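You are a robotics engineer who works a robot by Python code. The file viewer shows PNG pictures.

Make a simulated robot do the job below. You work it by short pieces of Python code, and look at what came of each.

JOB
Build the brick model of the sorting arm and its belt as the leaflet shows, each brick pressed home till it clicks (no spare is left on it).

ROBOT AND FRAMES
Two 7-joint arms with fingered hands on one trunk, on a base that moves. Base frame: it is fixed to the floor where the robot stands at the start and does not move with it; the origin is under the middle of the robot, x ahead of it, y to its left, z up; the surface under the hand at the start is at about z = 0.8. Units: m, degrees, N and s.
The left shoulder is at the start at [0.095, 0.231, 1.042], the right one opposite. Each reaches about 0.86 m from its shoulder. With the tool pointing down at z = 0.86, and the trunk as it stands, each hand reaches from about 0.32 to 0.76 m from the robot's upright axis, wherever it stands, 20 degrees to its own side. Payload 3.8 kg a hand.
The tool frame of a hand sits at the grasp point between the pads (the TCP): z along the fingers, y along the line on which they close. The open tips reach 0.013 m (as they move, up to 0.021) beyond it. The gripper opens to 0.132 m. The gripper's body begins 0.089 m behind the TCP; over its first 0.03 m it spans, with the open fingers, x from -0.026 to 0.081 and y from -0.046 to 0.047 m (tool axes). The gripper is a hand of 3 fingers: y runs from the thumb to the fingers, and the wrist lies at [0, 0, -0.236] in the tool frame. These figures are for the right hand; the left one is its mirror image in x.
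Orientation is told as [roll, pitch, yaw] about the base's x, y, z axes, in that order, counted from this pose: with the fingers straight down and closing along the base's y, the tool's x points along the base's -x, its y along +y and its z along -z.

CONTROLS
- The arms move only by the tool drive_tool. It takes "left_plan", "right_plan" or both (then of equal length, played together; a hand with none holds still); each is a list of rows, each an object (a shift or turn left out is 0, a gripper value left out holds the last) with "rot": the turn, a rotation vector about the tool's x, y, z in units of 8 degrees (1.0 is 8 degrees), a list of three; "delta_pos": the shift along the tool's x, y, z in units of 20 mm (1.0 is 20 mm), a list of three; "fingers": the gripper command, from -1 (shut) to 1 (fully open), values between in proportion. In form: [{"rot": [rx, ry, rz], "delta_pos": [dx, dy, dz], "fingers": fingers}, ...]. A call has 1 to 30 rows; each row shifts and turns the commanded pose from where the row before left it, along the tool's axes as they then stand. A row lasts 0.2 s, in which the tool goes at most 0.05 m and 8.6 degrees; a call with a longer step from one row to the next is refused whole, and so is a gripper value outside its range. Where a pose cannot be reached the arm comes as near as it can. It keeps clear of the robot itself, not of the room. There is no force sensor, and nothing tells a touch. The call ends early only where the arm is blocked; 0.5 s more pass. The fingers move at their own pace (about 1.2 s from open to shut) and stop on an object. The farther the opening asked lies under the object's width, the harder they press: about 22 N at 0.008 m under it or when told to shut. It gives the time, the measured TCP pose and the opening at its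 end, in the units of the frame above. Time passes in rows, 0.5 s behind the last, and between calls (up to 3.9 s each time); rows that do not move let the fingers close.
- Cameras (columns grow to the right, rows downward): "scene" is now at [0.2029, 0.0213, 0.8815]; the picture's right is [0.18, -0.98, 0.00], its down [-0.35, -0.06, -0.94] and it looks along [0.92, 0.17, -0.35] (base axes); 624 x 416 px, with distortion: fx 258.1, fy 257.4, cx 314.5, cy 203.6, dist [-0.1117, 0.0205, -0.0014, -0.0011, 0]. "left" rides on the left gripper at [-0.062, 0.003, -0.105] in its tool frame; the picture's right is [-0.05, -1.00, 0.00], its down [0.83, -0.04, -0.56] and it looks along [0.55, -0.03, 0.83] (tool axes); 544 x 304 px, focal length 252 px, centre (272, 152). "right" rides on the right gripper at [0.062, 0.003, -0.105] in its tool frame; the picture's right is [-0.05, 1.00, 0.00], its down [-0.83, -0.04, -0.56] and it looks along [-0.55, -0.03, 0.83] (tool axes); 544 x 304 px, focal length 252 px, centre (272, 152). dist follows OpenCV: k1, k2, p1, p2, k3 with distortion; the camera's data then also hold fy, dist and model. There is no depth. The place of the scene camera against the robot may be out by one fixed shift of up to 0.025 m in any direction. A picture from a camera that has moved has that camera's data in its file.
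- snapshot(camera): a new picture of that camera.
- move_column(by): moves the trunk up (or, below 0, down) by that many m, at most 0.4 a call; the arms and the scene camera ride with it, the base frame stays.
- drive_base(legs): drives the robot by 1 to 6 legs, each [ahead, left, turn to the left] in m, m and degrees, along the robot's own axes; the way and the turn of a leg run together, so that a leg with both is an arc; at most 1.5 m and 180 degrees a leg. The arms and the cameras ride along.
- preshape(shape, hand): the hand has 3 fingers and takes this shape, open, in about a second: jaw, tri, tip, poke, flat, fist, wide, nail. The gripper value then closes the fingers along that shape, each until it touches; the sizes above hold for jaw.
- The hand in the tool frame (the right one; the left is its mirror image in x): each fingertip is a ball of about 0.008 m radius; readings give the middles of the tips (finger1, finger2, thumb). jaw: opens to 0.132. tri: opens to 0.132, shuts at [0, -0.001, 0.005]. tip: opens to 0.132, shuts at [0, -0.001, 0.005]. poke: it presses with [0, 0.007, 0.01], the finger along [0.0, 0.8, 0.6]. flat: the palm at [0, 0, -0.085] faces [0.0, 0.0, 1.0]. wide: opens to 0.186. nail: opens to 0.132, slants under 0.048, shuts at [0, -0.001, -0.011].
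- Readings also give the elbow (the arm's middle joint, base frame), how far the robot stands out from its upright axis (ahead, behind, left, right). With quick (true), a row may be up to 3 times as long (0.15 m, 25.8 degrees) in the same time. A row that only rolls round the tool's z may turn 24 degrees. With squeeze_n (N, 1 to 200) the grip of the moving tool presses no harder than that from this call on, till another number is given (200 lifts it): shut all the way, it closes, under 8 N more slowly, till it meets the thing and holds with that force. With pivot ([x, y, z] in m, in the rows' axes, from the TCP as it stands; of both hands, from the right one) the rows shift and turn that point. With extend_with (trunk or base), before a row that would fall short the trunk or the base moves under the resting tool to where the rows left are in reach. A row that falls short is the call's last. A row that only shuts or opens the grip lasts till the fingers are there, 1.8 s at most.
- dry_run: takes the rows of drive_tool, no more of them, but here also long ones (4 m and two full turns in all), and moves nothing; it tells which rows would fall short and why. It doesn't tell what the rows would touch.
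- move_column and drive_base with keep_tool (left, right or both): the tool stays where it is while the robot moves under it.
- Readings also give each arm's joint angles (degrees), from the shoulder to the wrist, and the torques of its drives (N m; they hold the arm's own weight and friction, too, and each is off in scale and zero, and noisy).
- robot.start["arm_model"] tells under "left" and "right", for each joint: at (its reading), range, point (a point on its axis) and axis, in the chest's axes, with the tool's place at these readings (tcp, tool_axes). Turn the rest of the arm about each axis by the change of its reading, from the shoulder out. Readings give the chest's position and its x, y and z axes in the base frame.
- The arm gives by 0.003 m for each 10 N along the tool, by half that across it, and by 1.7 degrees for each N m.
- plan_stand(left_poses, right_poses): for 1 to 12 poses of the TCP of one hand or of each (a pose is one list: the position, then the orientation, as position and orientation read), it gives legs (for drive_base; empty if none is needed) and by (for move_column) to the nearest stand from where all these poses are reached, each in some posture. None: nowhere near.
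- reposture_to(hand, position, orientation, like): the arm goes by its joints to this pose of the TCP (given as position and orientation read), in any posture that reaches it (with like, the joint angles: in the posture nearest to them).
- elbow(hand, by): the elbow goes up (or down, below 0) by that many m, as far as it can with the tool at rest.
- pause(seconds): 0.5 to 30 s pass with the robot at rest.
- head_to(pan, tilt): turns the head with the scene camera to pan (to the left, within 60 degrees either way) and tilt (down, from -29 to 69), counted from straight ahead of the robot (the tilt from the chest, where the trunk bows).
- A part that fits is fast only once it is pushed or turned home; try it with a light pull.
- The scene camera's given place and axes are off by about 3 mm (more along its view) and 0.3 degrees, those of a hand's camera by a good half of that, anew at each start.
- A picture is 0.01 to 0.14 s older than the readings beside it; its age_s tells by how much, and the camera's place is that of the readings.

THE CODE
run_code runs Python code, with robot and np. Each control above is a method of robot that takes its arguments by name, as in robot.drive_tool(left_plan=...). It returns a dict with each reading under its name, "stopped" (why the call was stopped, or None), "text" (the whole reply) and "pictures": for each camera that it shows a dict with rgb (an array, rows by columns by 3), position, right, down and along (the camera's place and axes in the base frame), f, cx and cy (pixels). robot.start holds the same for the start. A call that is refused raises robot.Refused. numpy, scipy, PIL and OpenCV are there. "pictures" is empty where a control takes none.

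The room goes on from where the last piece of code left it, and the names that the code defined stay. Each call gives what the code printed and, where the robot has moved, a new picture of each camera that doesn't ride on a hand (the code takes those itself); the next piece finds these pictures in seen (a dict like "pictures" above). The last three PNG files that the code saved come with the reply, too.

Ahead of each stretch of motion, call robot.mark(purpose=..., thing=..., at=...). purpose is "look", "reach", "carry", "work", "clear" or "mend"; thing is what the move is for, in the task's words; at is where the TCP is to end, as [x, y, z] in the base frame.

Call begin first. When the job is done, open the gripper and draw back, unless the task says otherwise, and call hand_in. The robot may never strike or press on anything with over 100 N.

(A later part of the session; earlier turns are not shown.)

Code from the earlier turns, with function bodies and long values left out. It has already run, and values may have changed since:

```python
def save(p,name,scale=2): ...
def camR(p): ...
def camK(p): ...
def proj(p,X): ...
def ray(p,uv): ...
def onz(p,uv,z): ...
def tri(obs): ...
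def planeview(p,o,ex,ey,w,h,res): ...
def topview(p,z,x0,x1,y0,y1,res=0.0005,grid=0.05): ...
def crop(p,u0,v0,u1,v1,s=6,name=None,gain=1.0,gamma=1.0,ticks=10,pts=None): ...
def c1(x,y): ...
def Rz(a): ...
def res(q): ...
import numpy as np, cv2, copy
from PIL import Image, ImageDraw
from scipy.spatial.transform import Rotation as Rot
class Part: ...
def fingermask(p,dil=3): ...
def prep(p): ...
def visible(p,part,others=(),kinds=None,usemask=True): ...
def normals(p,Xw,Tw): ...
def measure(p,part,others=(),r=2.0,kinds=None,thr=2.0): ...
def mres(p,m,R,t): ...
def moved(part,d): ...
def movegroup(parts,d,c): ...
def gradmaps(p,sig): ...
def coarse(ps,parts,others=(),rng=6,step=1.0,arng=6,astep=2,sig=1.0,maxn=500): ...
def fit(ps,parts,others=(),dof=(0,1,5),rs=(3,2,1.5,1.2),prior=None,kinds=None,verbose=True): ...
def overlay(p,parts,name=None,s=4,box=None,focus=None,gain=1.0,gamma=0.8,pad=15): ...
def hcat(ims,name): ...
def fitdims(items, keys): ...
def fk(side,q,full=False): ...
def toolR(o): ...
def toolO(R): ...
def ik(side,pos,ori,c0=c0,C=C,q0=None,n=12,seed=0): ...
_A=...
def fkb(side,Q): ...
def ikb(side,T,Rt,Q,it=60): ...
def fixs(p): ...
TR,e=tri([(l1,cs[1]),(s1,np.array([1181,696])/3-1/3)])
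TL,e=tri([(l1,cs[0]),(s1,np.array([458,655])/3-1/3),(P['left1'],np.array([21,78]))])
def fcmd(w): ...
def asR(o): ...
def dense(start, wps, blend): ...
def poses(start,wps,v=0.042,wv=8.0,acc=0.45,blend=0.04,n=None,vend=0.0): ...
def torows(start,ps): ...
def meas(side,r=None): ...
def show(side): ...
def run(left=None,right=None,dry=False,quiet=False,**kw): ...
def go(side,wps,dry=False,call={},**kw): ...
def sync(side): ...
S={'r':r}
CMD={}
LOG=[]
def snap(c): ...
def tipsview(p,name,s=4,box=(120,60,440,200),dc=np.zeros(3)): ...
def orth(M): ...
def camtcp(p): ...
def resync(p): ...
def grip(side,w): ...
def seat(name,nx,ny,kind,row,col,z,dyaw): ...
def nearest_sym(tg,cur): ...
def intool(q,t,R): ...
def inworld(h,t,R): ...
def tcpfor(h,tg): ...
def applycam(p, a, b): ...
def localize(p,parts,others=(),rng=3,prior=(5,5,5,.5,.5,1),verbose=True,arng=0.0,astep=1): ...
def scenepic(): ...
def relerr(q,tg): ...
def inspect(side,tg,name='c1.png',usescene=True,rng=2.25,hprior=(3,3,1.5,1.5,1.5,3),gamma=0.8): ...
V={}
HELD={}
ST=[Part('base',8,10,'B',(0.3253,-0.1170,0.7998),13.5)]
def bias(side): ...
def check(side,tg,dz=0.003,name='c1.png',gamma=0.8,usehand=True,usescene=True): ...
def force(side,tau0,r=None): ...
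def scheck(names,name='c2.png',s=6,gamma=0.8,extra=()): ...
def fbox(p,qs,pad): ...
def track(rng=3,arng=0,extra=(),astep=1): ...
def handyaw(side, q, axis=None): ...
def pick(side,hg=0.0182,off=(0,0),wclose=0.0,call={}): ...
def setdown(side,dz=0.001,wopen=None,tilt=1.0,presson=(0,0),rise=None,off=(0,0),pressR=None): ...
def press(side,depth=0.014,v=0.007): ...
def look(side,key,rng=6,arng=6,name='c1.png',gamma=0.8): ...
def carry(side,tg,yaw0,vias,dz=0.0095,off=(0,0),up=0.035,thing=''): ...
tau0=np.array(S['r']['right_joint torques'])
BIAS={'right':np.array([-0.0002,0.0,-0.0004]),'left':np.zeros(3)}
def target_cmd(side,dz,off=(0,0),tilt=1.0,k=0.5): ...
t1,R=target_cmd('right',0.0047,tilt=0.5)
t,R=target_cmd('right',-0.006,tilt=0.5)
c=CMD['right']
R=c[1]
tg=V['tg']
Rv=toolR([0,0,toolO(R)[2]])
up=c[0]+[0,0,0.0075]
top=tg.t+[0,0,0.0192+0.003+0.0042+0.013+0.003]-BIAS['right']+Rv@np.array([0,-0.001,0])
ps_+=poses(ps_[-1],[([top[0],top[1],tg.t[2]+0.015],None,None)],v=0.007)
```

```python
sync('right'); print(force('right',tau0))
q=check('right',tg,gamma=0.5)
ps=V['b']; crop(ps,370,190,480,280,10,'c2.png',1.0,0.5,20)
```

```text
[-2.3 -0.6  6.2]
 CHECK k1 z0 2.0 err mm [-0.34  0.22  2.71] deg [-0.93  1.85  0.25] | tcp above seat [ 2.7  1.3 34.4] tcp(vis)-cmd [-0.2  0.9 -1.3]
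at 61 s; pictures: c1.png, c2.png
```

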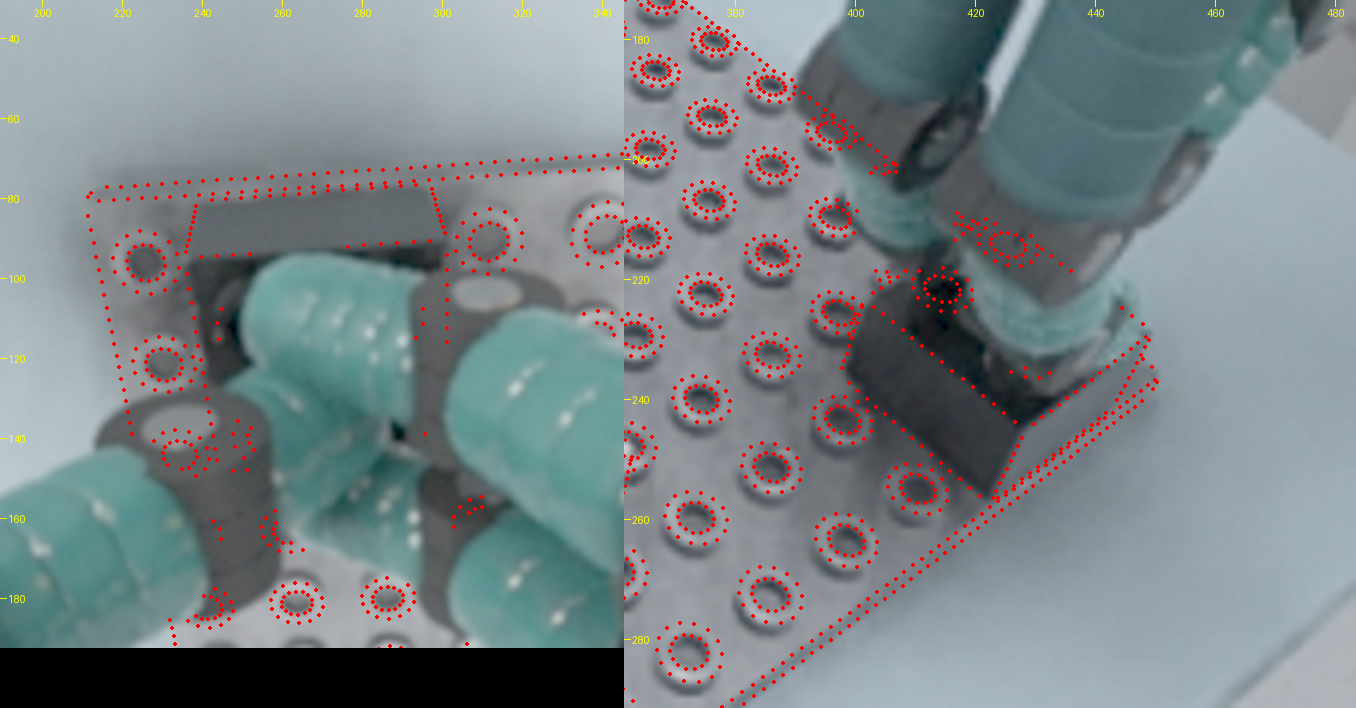

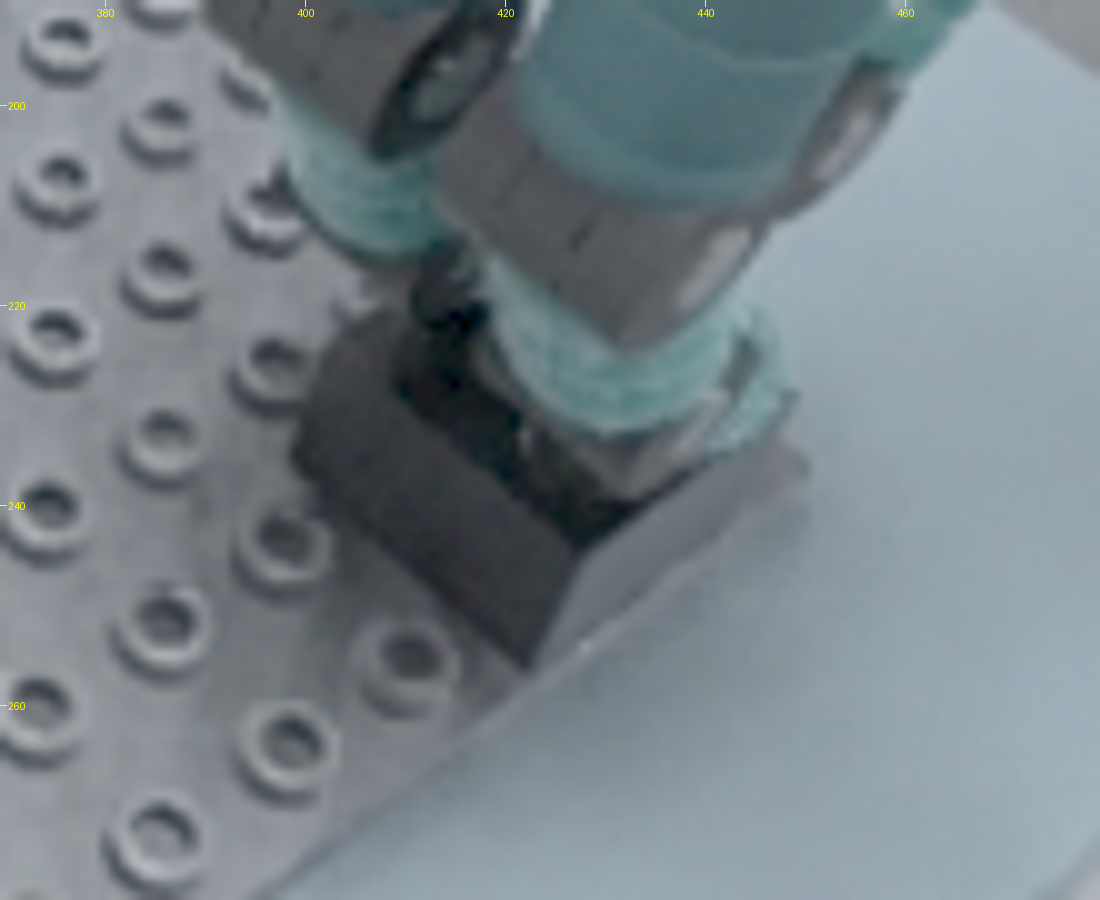

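```python
def wire(p,parts,box,s=10,gamma=0.5,others=()):
    im=crop(p,*box,s,None,1.0,gamma,0); d=ImageDraw.Draw(im)
    for q in parts:
        i,X,T,K=visible(p,q,list(parts)+list(others),kinds=(0,1,3),usemask=True)
        for u,v in (proj(p,q.w(X[i])) if len(i) else []):
            x=(u-box[0]+.5)*s; y=(v-box[1]+.5)*s; d.ellipse([x-1.5,y-1.5,x+1.5,y+1.5],fill=(255,0,0))
    return im
ims=[];ims2=[]
for dz in [0,0.003]:
    q=tg.copy(); q.t=tg.t+[0,0,dz]; ims.append(wire(V['b'],[q],[390,205,460,265],13)); ims2.append(wire(V['a'],[q],[220,60,320,130],9))
hcat(ims,'c1.png'); hcat(ims2,'c2.png')
```

```text
at 61 s; pictures: c1.png, c2.png
```

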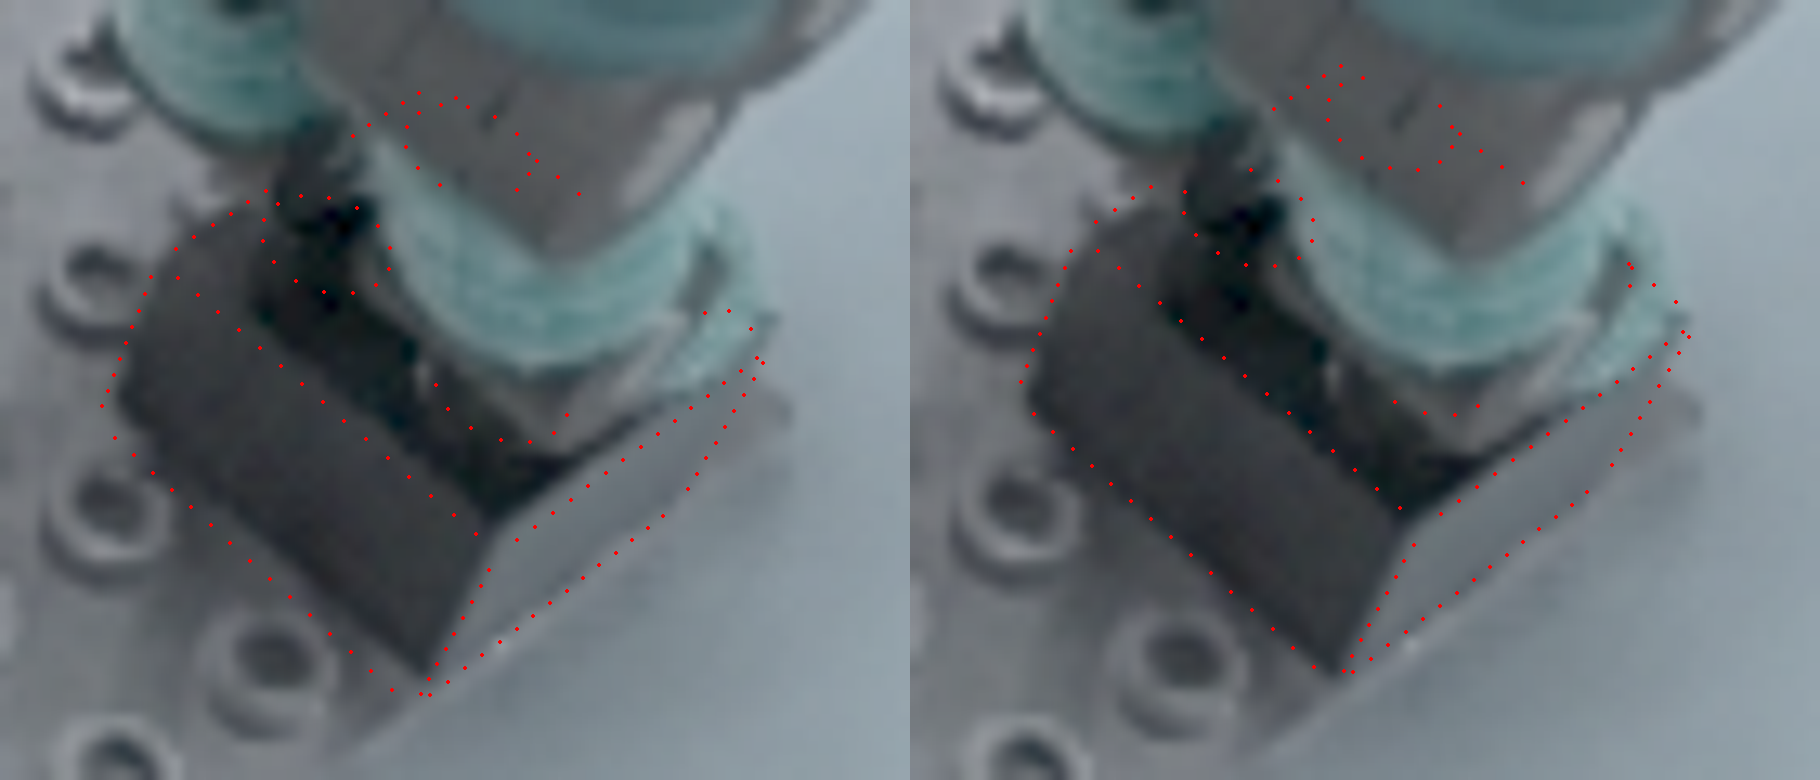

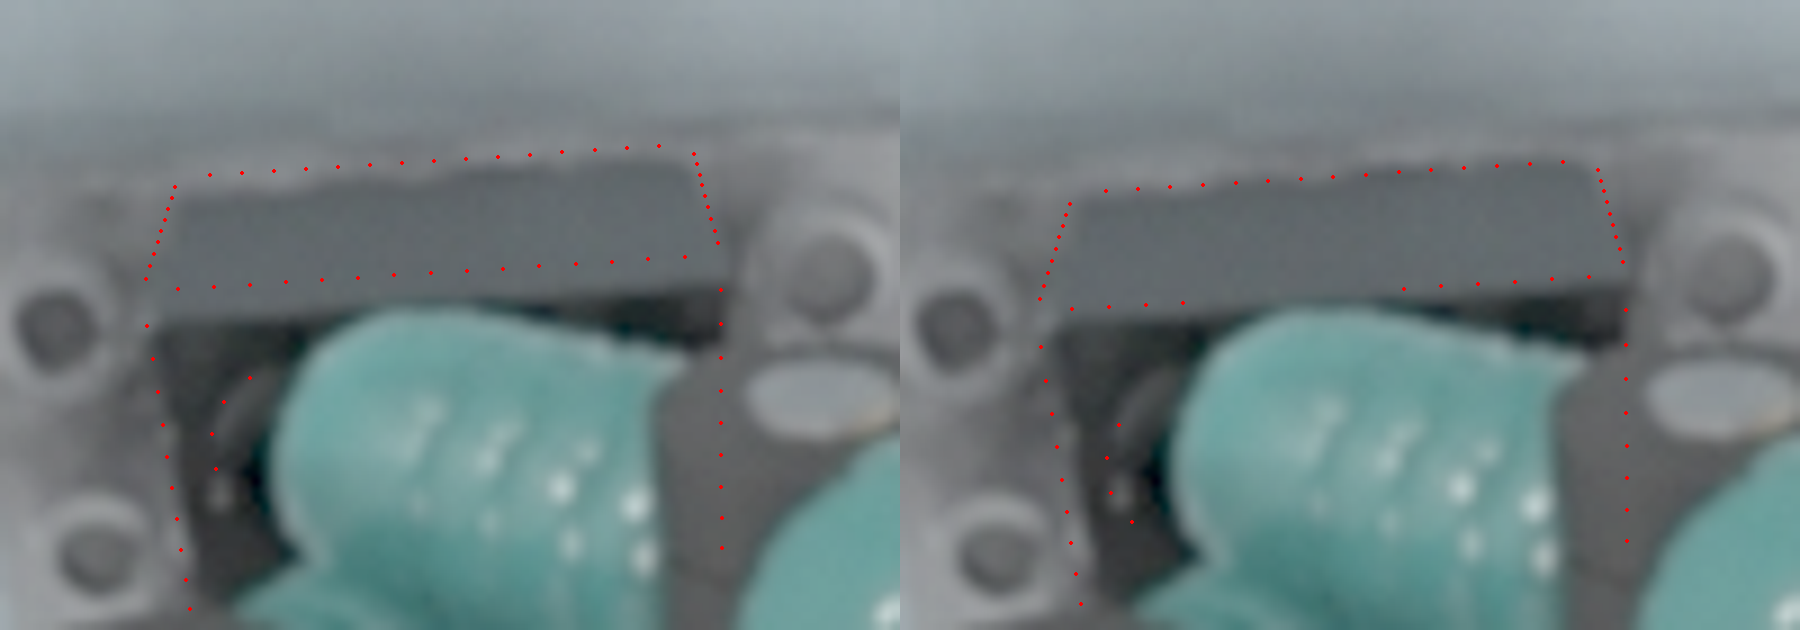

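```python
print(len(ps_)); print([round((p[0][2]-tg.t[2])*1e3,1) for p in ps_])
ps2=[p for p in ps_]; 
for cm,r in LOG[-8:]: print(r['clock'],np.round(cm['right'][0],4),r['right_position'],r['right_joint torques'])
```

```text
15
[np.float64(16.6), np.float64(20.1), np.float64(20.1), np.float64(24.5), np.float64(33.1), np.float64(39.6), np.float64(42.8), np.float64(42.8), np.float64(40.7), np.float64(36.1), np.float64(29.9), np.float64(24.0), np.float64(19.5), np.float64(16.5), np.float64(15.0)]
44.1 [ 0.2981 -0.0767  0.8482] [0.2984, -0.0796, 0.8479] [12.31, 3.37, 6.4, 1.66, 0.01, 0.05, 0.09]
46.0 [ 0.2981 -0.0767  0.8193] [0.2988, -0.0754, 0.8369] [0.24, 2.04, -5.17, -2.16, -0.18, 0.44, 0.12]
48.1 [ 0.3293 -0.2501  0.852 ] [0.3291, -0.2503, 0.8521] [9.82, 5.23, 5.94, 1.55, -0.07, -0.05, 0.1]
50.2 [ 0.3295 -0.2499  0.8178] [0.33, -0.2503, 0.8196] [9.9, 5.84, 5.94, 1.42, 0.02, 0.07, 0.05]
51.9 [ 0.2888 -0.1784  0.8316] [0.2891, -0.1811, 0.8326] [10.01, 5.08, 5.72, 1.96, -0.03, 0.17, 0.0]
52.7 [ 0.2891 -0.1772  0.8292] [0.2882, -0.1779, 0.8281] [10.23, 4.62, 5.56, 2.17, -0.08, -0.02, 0.12]
54.3 [ 0.2891 -0.1785  0.8184] [0.29, -0.1793, 0.8265] [6.65, 3.11, 2.45, -0.88, -0.78, 0.53, 0.09]
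60.8 [ 0.2896 -0.1799  0.8208] [0.2918, -0.1779, 0.8415] [9.46, 4.35, 4.78, 0.81, -0.35, 0.08, 0.05]
at 61 s; pictures: none, as the robot has not moved
```

```python
c=CMD['right']; d0=V['t']-c[0]; Rv=toolR([0,0,13.7])
ctr=tg.t-d0*np.array([1,1,0])+ST[0].R@np.array([-0.0008,-0.002,0])
robot.mark(purpose="mend", thing="press black 2x2 brick home", at=[float(x) for x in tg.t+[0,0,0.031]])
go('right',[(c[0]+[0,0,0.005],None,None),([ctr[0],ctr[1],c[0][2]+0.005],Rv,None),([ctr[0],ctr[1],tg.t[2]+0.025],Rv,None)],v=0.005,blend=0.001)
print(force('right',tau0),S['r']['right_fingertips'])
q=check('right',tg,gamma=0.5)
```

```text
right t=62.9 pos [0.289, -0.1815, 0.8391] ori [0.2, -0.4, 13.9] w 0.0003 | meas-cmd mm [-0.2  0.5  8.3] deg [ 0.3 -0.3  0.2] | elbow [0.2544, -0.4703, 1.151] q [73.2, 65.5, -82.9, 136.2, 69.7, -76.3, -14.9] 
[-0.6  1.4 25.8] [[0.0126, -0.0007, 0.0035], [-0.0116, -0.0012, 0.003], [-0.0006, -0.0009, 0.0011]]
 CHECK k1 z0 0.5 err mm [-0.04  0.26  1.06] deg [-0.48 -0.49 -0.02] | tcp above seat [ 0.4  1.6 32.1] tcp(vis)-cmd [0.1 4.7 7.1]
at 63 s; pictures: scene, c1.png
```

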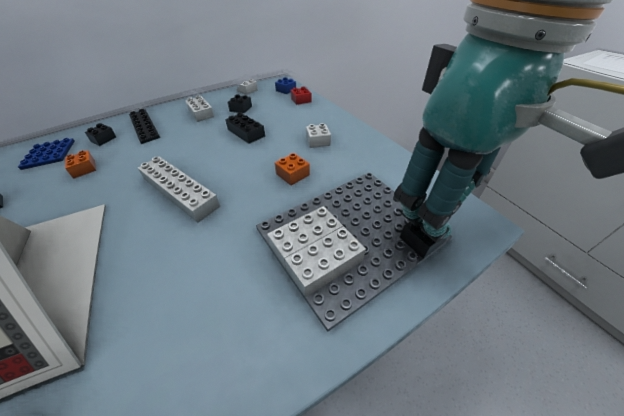

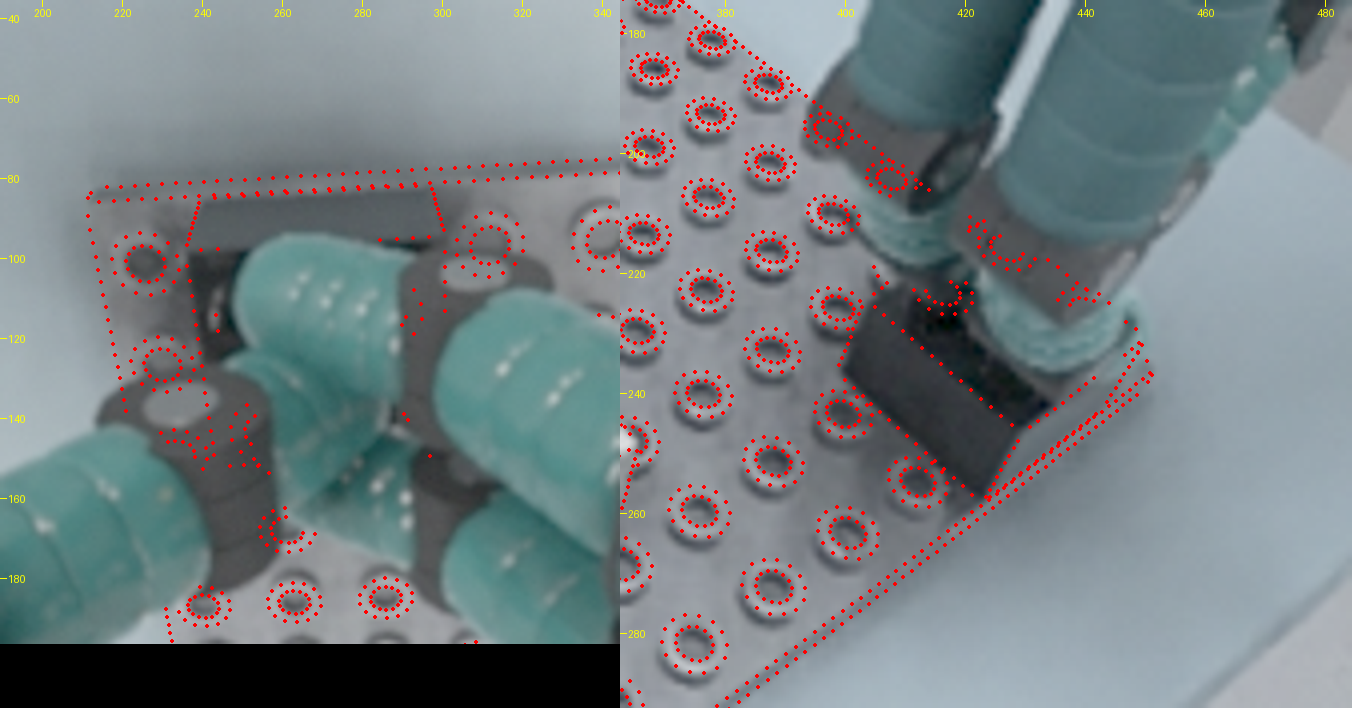

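```python
c=CMD['right']
go('right',[(c[0]+[0,0,-0.0065],None,None)],v=0.004)
print(force('right',tau0),S['r']['right_fingertips'])
track()
tg=nearest_sym(seat('k1',2,2,'b',0.5,7.5,0,0),tg)
q=check('right',tg,gamma=0.5)
```

```text
right t=63.9 pos [0.2887, -0.1812, 0.8385] ori [0.2, -0.6, 13.8] w 0.0003 | meas-cmd mm [-0.5  0.8 14.2] deg [ 0.3 -0.5  0.1] | elbow [0.2544, -0.4703, 1.151] q [73.0, 65.4, -82.9, 136.2, 69.4, -76.3, -14.9] 
[-2.8 -1.8 44.2] [[0.0112, -0.002, 0.0029], [-0.0116, -0.0017, 0.0018], [-0.0006, -0.0009, 0.0011]]
 plate now base t=[ 0.3236 -0.123   0.7998] yaw=14.00 tilt=[0. 0.] moved [-0.9 -2.1  0. ] 0.27
 CHECK k1 z0 0.5 err mm [-0.09  0.34  1.23] deg [-0.65 -0.29  0.06] | tcp above seat [ 0.5  2.  31.5] tcp(vis)-cmd [-0.6  2.8 13. ]
at 64 s; pictures: scene, c1.png
```

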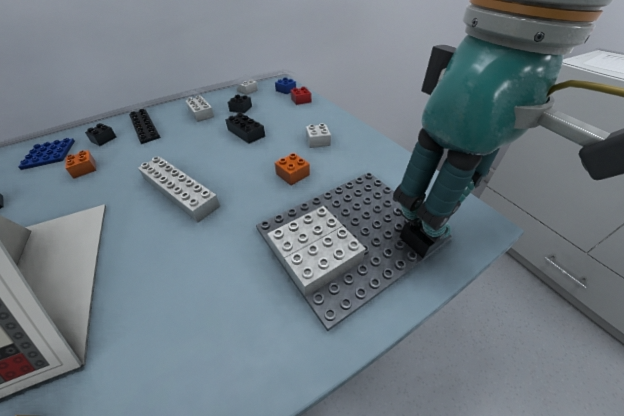

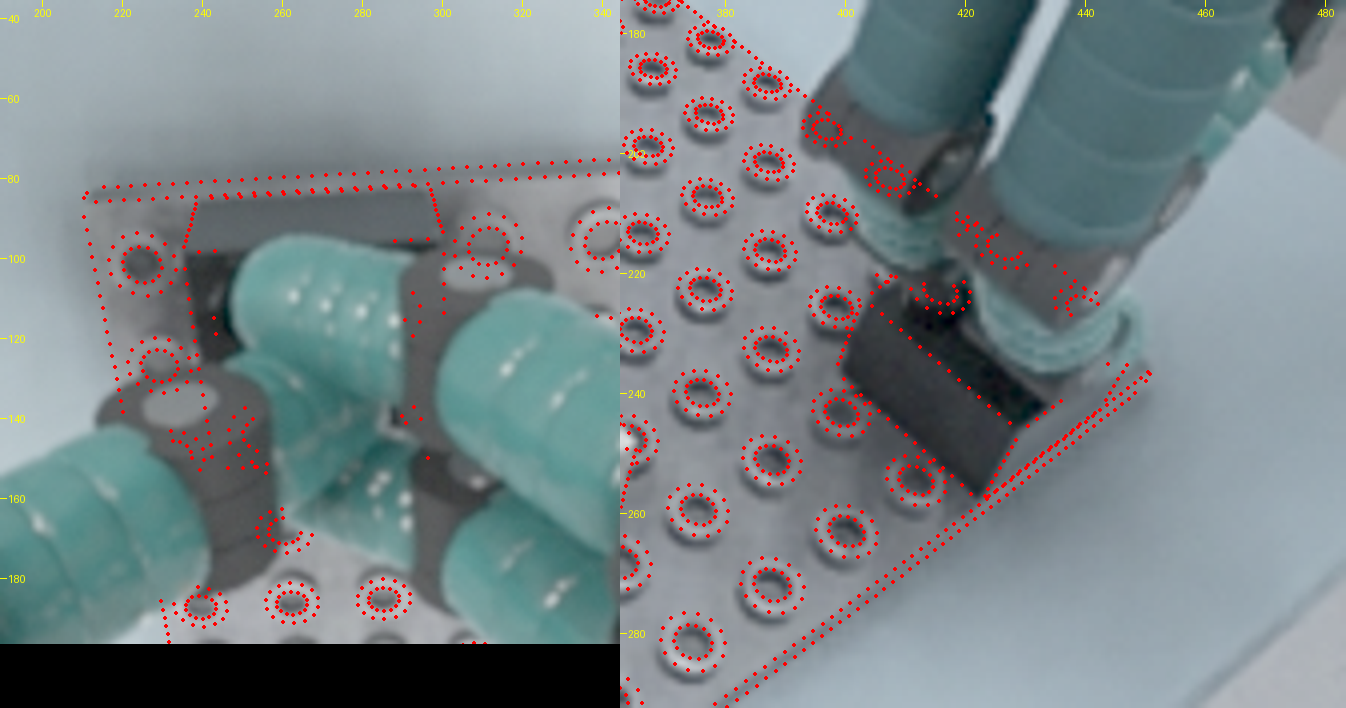

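```python
ims=[];ims2=[]
for dz in [0,0.0012]:
    q=tg.copy(); q.t=tg.t+[0,0,dz]; ims.append(wire(V['b'],[q],[390,205,460,265],13)); ims2.append(wire(V['a'],[q],[220,60,320,130],9))
hcat(ims,'c1.png'); hcat(ims2,'c2.png')
```

```text
at 64 s; pictures: c1.png, c2.png
```

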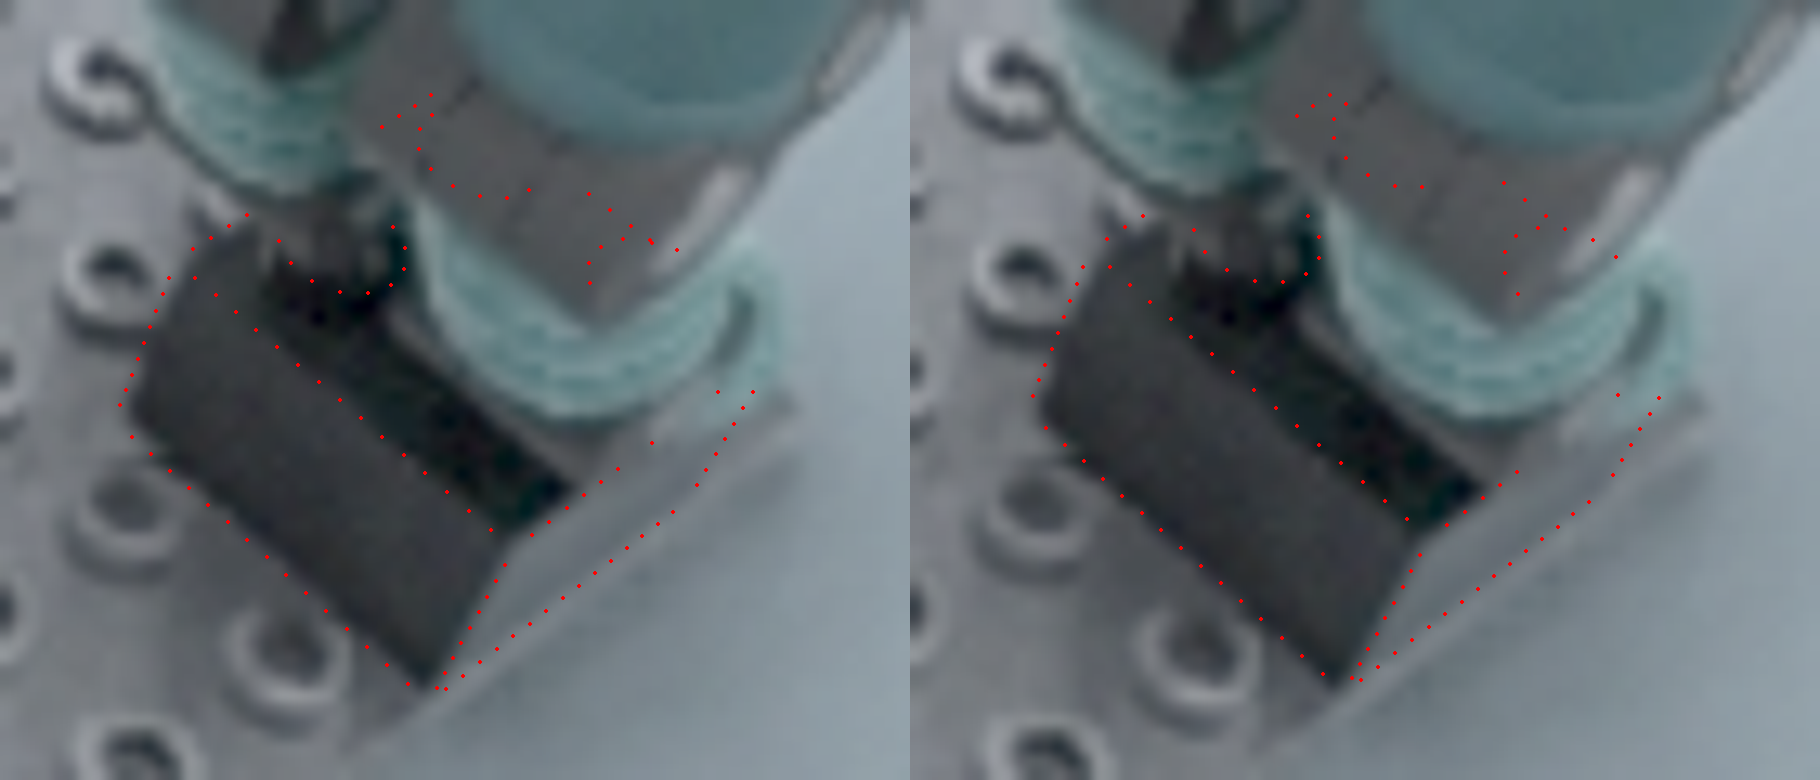

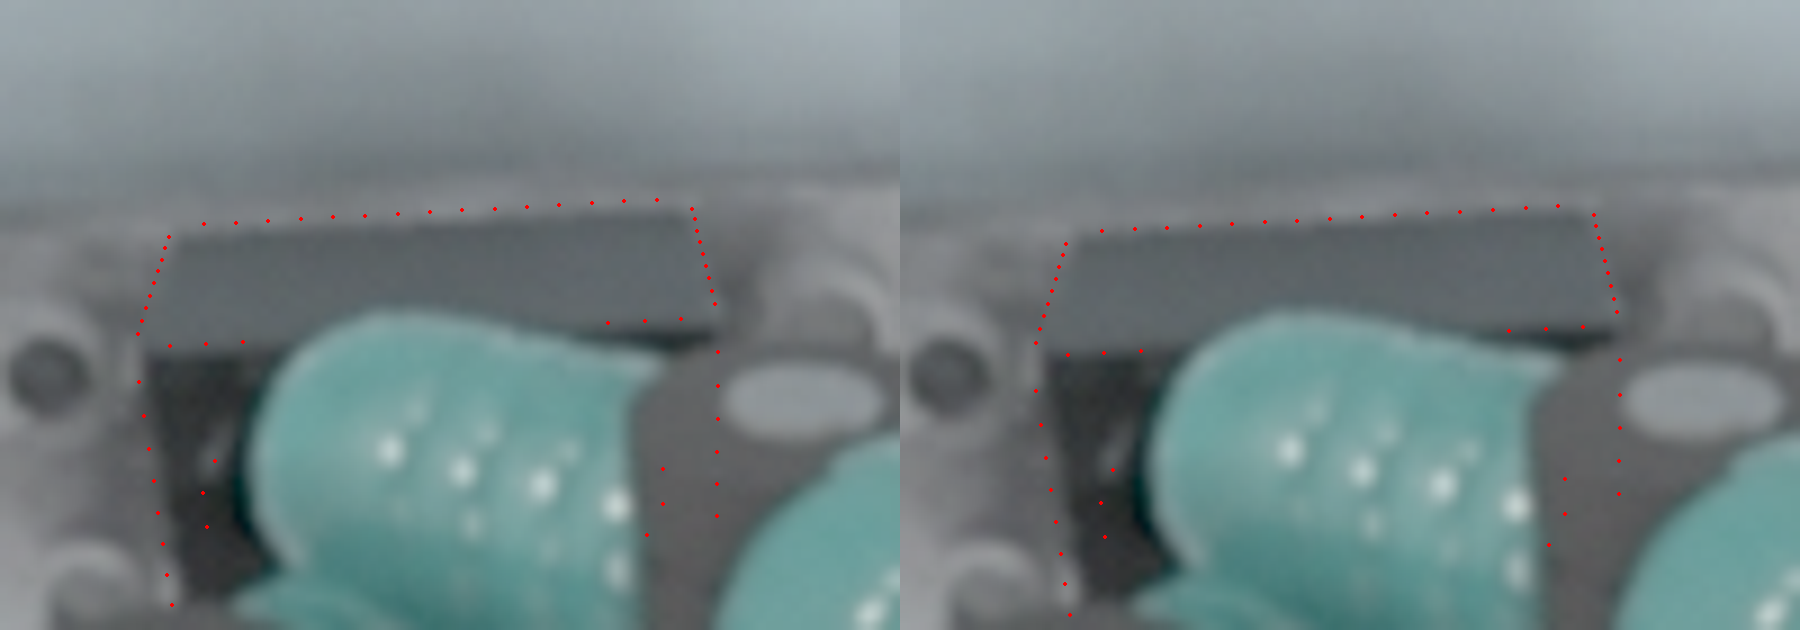

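```python
ST.append(V['tg'])
for kw in [dict(right_poses=[[0.665,-0.059,0.818,0,0,53]],left_poses=[[0.647,0.183,0.818,0,0,41]]),
           dict(right_poses=[[0.665,-0.059,0.818,0,0,53]]),dict(right_poses=[[0.66,0.116,0.812,0,0,17]]),dict(right_poses=[[0.647,0.183,0.818,0,0,41]]),
           dict(right_poses=[[0.75,-0.083,0.818,0,0,30]]),dict(left_poses=[[0.336,-0.167,0.85,0,0,14],[0.383,-0.155,0.825,0,0,14]]),dict(right_poses=[[0.58,0.37,0.818,0,0,45]])]:
    print(kw,robot.plan_stand(**kw)['text'].replace('\n',' '))
r=S['r']; C1=np.array(r['chest axes']).T; c1_=np.array([-0.0095,0,1.178])
def segdist(a,b,c,d):
    A=a+np.linspace(0,1,25)[:,None]*(b-a); u=d-c; t=np.clip((A-c)@u/(u@u),0,1); return np.linalg.norm(A-(c+t[:,None]*u),axis=1).min()
def postures(side,pos,yaw,base=(0,0,0),n=200):
    Cb=Rz(base[2])@C1; cb=Rz(base[2])@c1_+[base[0],base[1],0]; rg=_A[side][5]; rs=np.random.RandomState(1)
    Q0=np.clip(np.array(r[side+'_joint angles'])*0+[95,50,-70,80,-70*(1 if side=='left' else -1),90*(1 if side=='left' else -1),0]+rs.randn(n,7)*[35,35,40,20,40,10,60],rg[:,0],rg[:,1])
    Q,e,pts=ikb(side,(np.array(pos)-cb)@Cb,Cb.T@toolR([0,0,yaw]),Q0,80); k=e<0.001; Q=Q[k]; W=pts[k]@Cb.T+cb
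    out=[(min(segdist(w[2],w[3],TL,TR),segdist(w[3],w[5],TL,TR),segdist(w[5],np.array(pos),TL,TR)),w[3],q) for w,q in zip(W,Q)]
    return sorted(out,key=lambda a:a[1][2])
for key,pos,yaw in [('k3',[0.647,0.183,0.818],41),('k4',[0.52,0.31,0.818],0),('green',[0.58,0.37,0.818],0)]:
    o=postures('left',pos,yaw,(0.12,0,0)); print(key,len(o))
    for a in o[::max(1,len(o)//7)]+o[-1:]: print('  axis clearance %.3f'%a[0],np.round(a[1],3),np.round(a[2]))
```

```text
{'right_poses': [[0.665, -0.059, 0.818, 0, 0, 53]], 'left_poses': [[0.647, 0.183, 0.818, 0, 0, 41]]} legs: [[0.075, 0.075, 0.0]] by: -0.1
{'right_poses': [[0.665, -0.059, 0.818, 0, 0, 53]]} legs: [[0.075, 0.0, 0.0], [0.0, 0.0, 15.0]] by: -0.1
{'right_poses': [[0.66, 0.116, 0.812, 0, 0, 17]]} legs: [[0.075, 0.15, 0.0], [0.0, 0.0, 15.0]] by: -0.1
{'right_poses': [[0.647, 0.183, 0.818, 0, 0, 41]]} legs: [[0.075, 0.15, 0.0], [0.0, 0.0, 15.0]] by: -0.1
{'right_poses': [[0.75, -0.083, 0.818, 0, 0, 30]]} legs: [[0.075, 0.0, 0.0], [0.0, 0.0, 30.0]] by: -0.1
{'left_poses': [[0.336, -0.167, 0.85, 0, 0, 14], [0.383, -0.155, 0.825, 0, 0, 14]]} legs: [] by: -0.1
{'right_poses': [[0.58, 0.37, 0.818, 0, 0, 45]]} legs: [[0.0, 0.225, 0.0], [0.0, 0.0, 30.0]] by: -0.1
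k3 199
  axis clearance 0.066 [0.396 0.334 0.995] [  54.   28.  -28.   78. -135.  106.  -14.]
  axis clearance 0.009 [0.421 0.378 1.071] [  66.   42.  -56.   79. -111.   89.   -3.]
  axis clearance 0.044 [0.431 0.383 1.106] [  73.   45.  -69.   79. -102.   81.   -1.]
  axis clearance 0.066 [0.436 0.382 1.129] [ 78.  47. -77.  79. -97.  76.   0.]
  axis clearance 0.087 [0.442 0.378 1.151] [ 83.  47. -85.  79. -92.  71.   1.]
  axis clearance 0.109 [0.448 0.371 1.174] [ 88.  47. -94.  79. -86.  66.   1.]
  axis clearance 0.133 [0.454 0.357 1.202] [  95.   46. -106.   79.  -78.   59.   -1.]
  axis clearance 0.172 [0.465 0.261 1.279] [ 115.   31. -146.   79.  -34.   37.  -21.]
  axis clearance 0.172 [0.465 0.259 1.279] [ 116.   31. -147.   79.  -32.   36.  -22.]
k4 196
  axis clearance 0.054 [0.271 0.448 0.963] [  28.   44.  -14.  110. -129.  111.  -56.]
  axis clearance 0.002 [0.298 0.509 1.08 ] [  43.   67.  -44.  111. -109.   87.  -43.]
  axis clearance 0.036 [0.318 0.513 1.141] [  58.   75.  -66.  112. -102.   74.  -39.]
  axis clearance 0.048 [0.327 0.51  1.165] [  66.   76.  -76.  112. -100.   69.  -38.]
  axis clearance 0.060 [0.337 0.504 1.189] [ 75.  77. -88. 112. -98.  64. -37.]
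  axis clearance 0.071 [0.348 0.495 1.214] [  85.   76. -100.  112.  -95.   58.  -36.]
  axis clearance 0.082 [0.363 0.478 1.246] [  96.   74. -116.  111.  -91.   50.  -36.]
  axis clearance 0.098 [0.4   0.412 1.308] [ 117.   61. -147.  111.  -77.   30.  -39.]
green 195
  axis clearance 0.056 [0.3   0.452 0.987] [  35.   47.  -12.   92. -129.  107.  -69.]
  axis clearance 0.009 [0.313 0.502 1.086] [  47.   66.  -43.   93. -107.   86.  -58.]
  axis clearance 0.046 [0.328 0.507 1.139] [ 60.  73. -64.  94. -97.  74. -56.]
  axis clearance 0.062 [0.335 0.504 1.161] [ 67.  74. -75.  94. -94.  69. -55.]
  axis clearance 0.076 [0.343 0.5   1.183] [ 74.  75. -86.  94. -90.  64. -55.]
  axis clearance 0.088 [0.351 0.494 1.201] [ 81.  75. -96.  94. -86.  60. -55.]
  axis clearance 0.105 [0.364 0.479 1.23 ] [  92.   73. -112.   94.  -80.   53.  -56.]
  axis clearance 0.130 [0.394 0.436 1.279] [ 109.   65. -139.   93.  -63.   39.  -63.]
  axis clearance 0.136 [0.404 0.418 1.291] [ 113.   61. -147.   93.  -55.   34.  -67.]
at 64 s; pictures: scene
```

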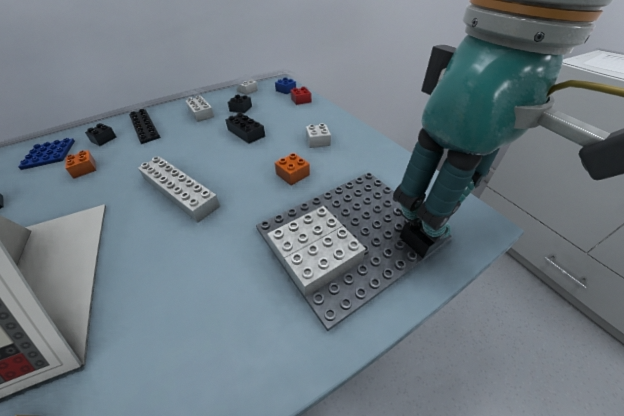

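```python
def drive(turn=0,ahead=0,left=0,**kw):
    x0=np.array(S['r']['robot x, y, heading']); r=robot.drive_base(legs=[[float(ahead),float(left),float(turn)]],**kw); S['r']=r; x1=np.array(r['robot x, y, heading'])
    print(' base',x0,'->',x1,'t',r['clock'],r['stopped'] or '', 'chest',r['chest position'])
    for s in CMD:
        if kw.get('keep_tool') in (s,'both'): continue
        D=Rz(x1[2]-x0[2]); p,R,w=CMD[s]; CMD[s]=(D@(p-[x0[0],x0[1],0])+[x1[0],x1[1],0],D@R,w)
    show('right')
    if r['stopped'] or 'short' in r['text']: print(r['text'])
    return r
def pre(p,turn):
    x=np.array(S['r']['robot x, y, heading']); o=np.array([x[0],x[1],0]); return Rz(-turn)@(np.array(p)-o)+o
c=CMD['right']
robot.mark(purpose="reach", thing="black 2x2 brick (step 3)", at=[0.665,-0.059,0.818])
H=pre([0.665,-0.059,0.885],26)
go('right',[([c[0][0],c[0][1],0.885],13.7,0.0),(H,53-26,0.05)],blend=0.03)
track(); b=scheck(['k1'],gamma=0.5,s=9)
```

```text
right t=66.9 pos [0.5704, -0.3469, 0.8843] ori [-0.2, -0.2, 26.9] w 0.0499 | meas-cmd mm [-1.1 -2.3 -0.7] deg [-0.1 -0.3 -0.1] | elbow [0.2869, -0.4343, 1.1739] q [80.8, 59.1, -75.6, 65.6, 92.6, -79.6, -93.7] 
 plate now base t=[ 0.3229 -0.1236  0.7998] yaw=14.14 tilt=[0. 0.] moved [-0.7 -0.6  0. ] 0.14
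 loc scene shift mm [ 0.05 -0.04 -0.07] deg [-0.04  0.02  0.  ]
 SEAT k1 dz -0.25 mm | with tilt dz -0.11 [-0.33 -0.13]
at 67 s; pictures: scene, c2.png
```

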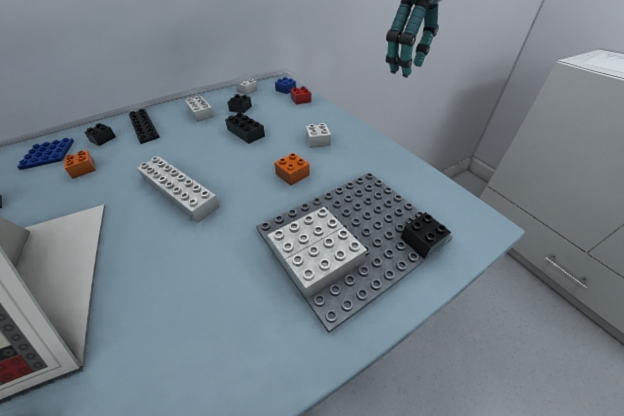

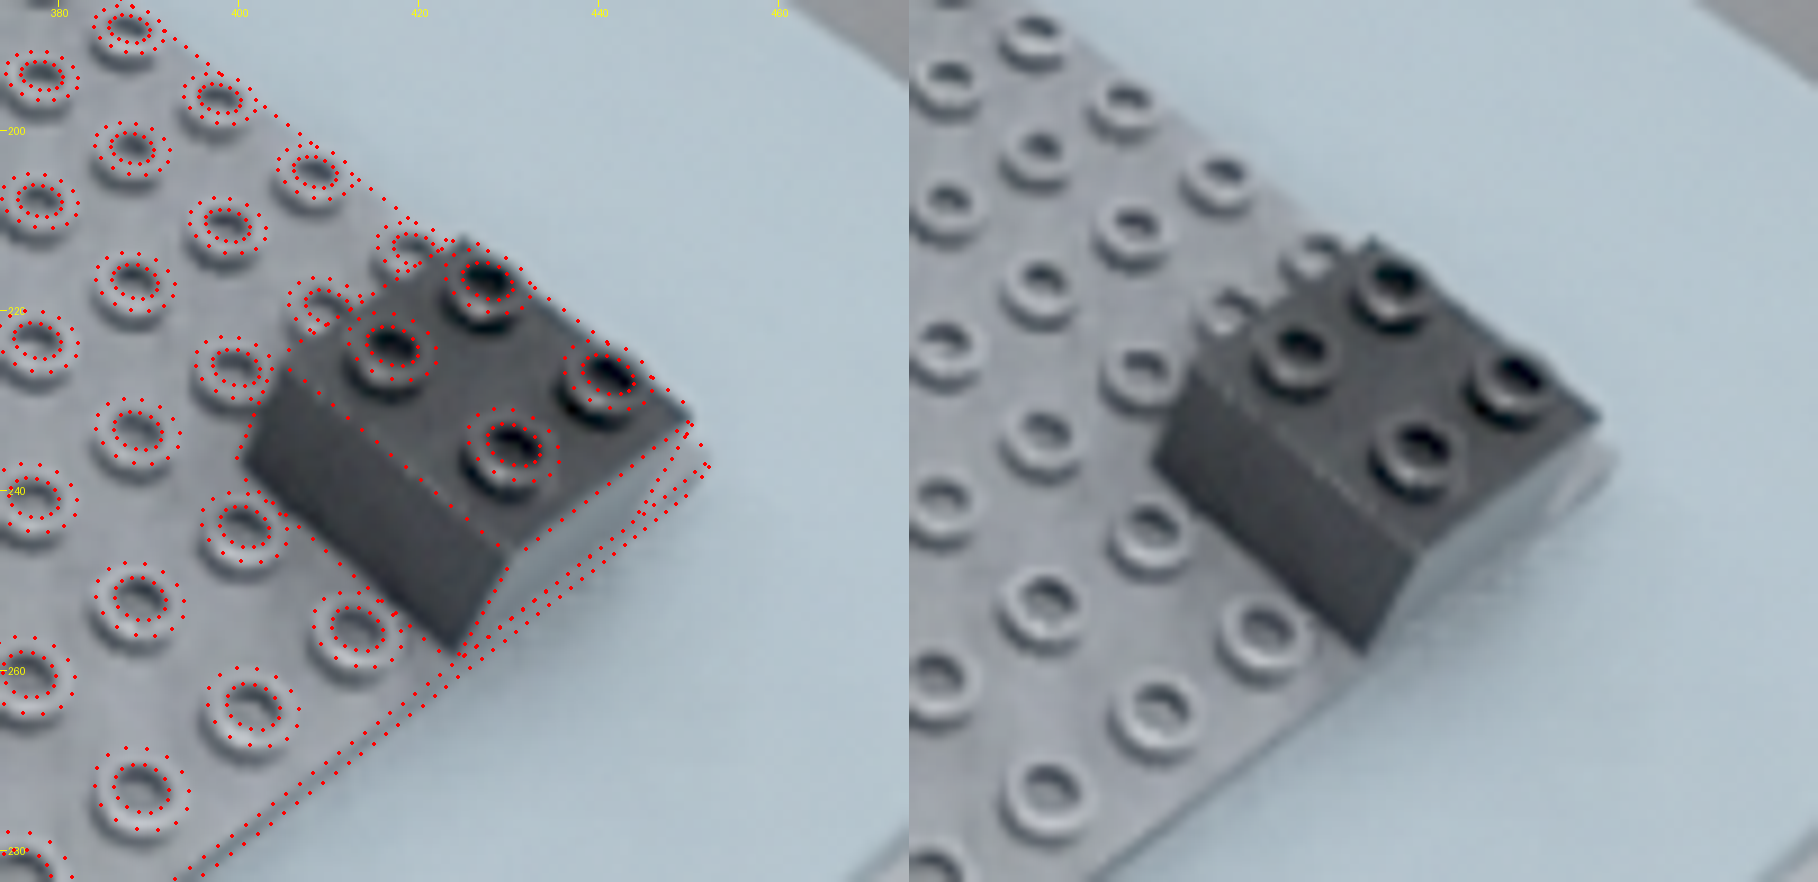

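```python
r=drive(26); print(r['text'])
q=look('right','k2',rng=15,arng=8,gamma=0.6)
```

```text
base [-0.0002  0.0007 -0.1   ] -> [-4.00e-04 -5.00e-04  2.63e+01] t 68.7  chest [-0.0101, -0.0047, 1.1785]
right t=68.7 pos [0.6635, -0.0581, 0.8841] ori [-0.1, -0.1, 53.0] w 0.0499 | meas-cmd mm [-1.7 -2.5 -0.9] deg [ 0.  -0.1 -0.4] | elbow [0.4479, -0.2593, 1.1727] q [80.8, 59.1, -75.6, 65.7, 92.6, -79.6, -93.6] 
clock: 68.7
left_position: [0.2706, 0.4369, 1.2465]
left_orientation: [-0.2, 0.0, 26.2]
left_width: 0.1319
left_shape: jaw
left_fingertips: [[-0.0118, 0.0741, 0.0048], [0.0114, 0.0745, 0.0047], [0.0007, -0.0747, 0.0044]]
left_joint angles: [118.3, 73.1, -70.2, 85.9, -64.7, 114.8, -44.3]
left_joint torques: [13.34, -0.89, 6.07, -0.65, -0.11, 0.19, 0.03]
left_elbow: [0.0104, 0.4983, 1.3479]
right_position: [0.6635, -0.0581, 0.8841]
right_orientation: [-0.1, -0.1, 53.0]
right_width: 0.0499
right_shape: jaw
right_fingertips: [[0.0122, 0.0336, 0.005], [-0.012, 0.0329, 0.0044], [0.0008, -0.0336, 0.0038]]
right_joint angles: [80.8, 59.1, -75.6, 65.7, 92.6, -79.6, -93.6]
right_joint torques: [15.44, 6.9, 6.58, 0.01, 0.04, 0.14, 0.03]
right_elbow: [0.4479, -0.2593, 1.1727]
trunk travel left (down, up): [-0.474, 0.007]
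robot x, y, heading: [-0.0004, -0.0005, 26.3]
stands out: [0.618, 0.28, 0.511, 0.5]
chest position: [-0.0101, -0.0047, 1.1785]
chest axes: [[0.8861, 0.4362, -0.1566], [-0.4416, 0.8972, 0.0002], [0.1406, 0.069, 0.9877]]
head pan, tilt: [-19.9, 44.9]
 fit k2 t=[ 0.6692 -0.0569  0.7998] yaw=52.71 tilt=[0. 0.] n=216/236 rms=0.23 sd [0.06 0.06 0.27]
 tcp(cam)-cmd [-1.6 -1.7 -0.5] free z 0.7997 part in tool [-1.3 -4.  85.2]
at 69 s; pictures: scene, c1.png
```

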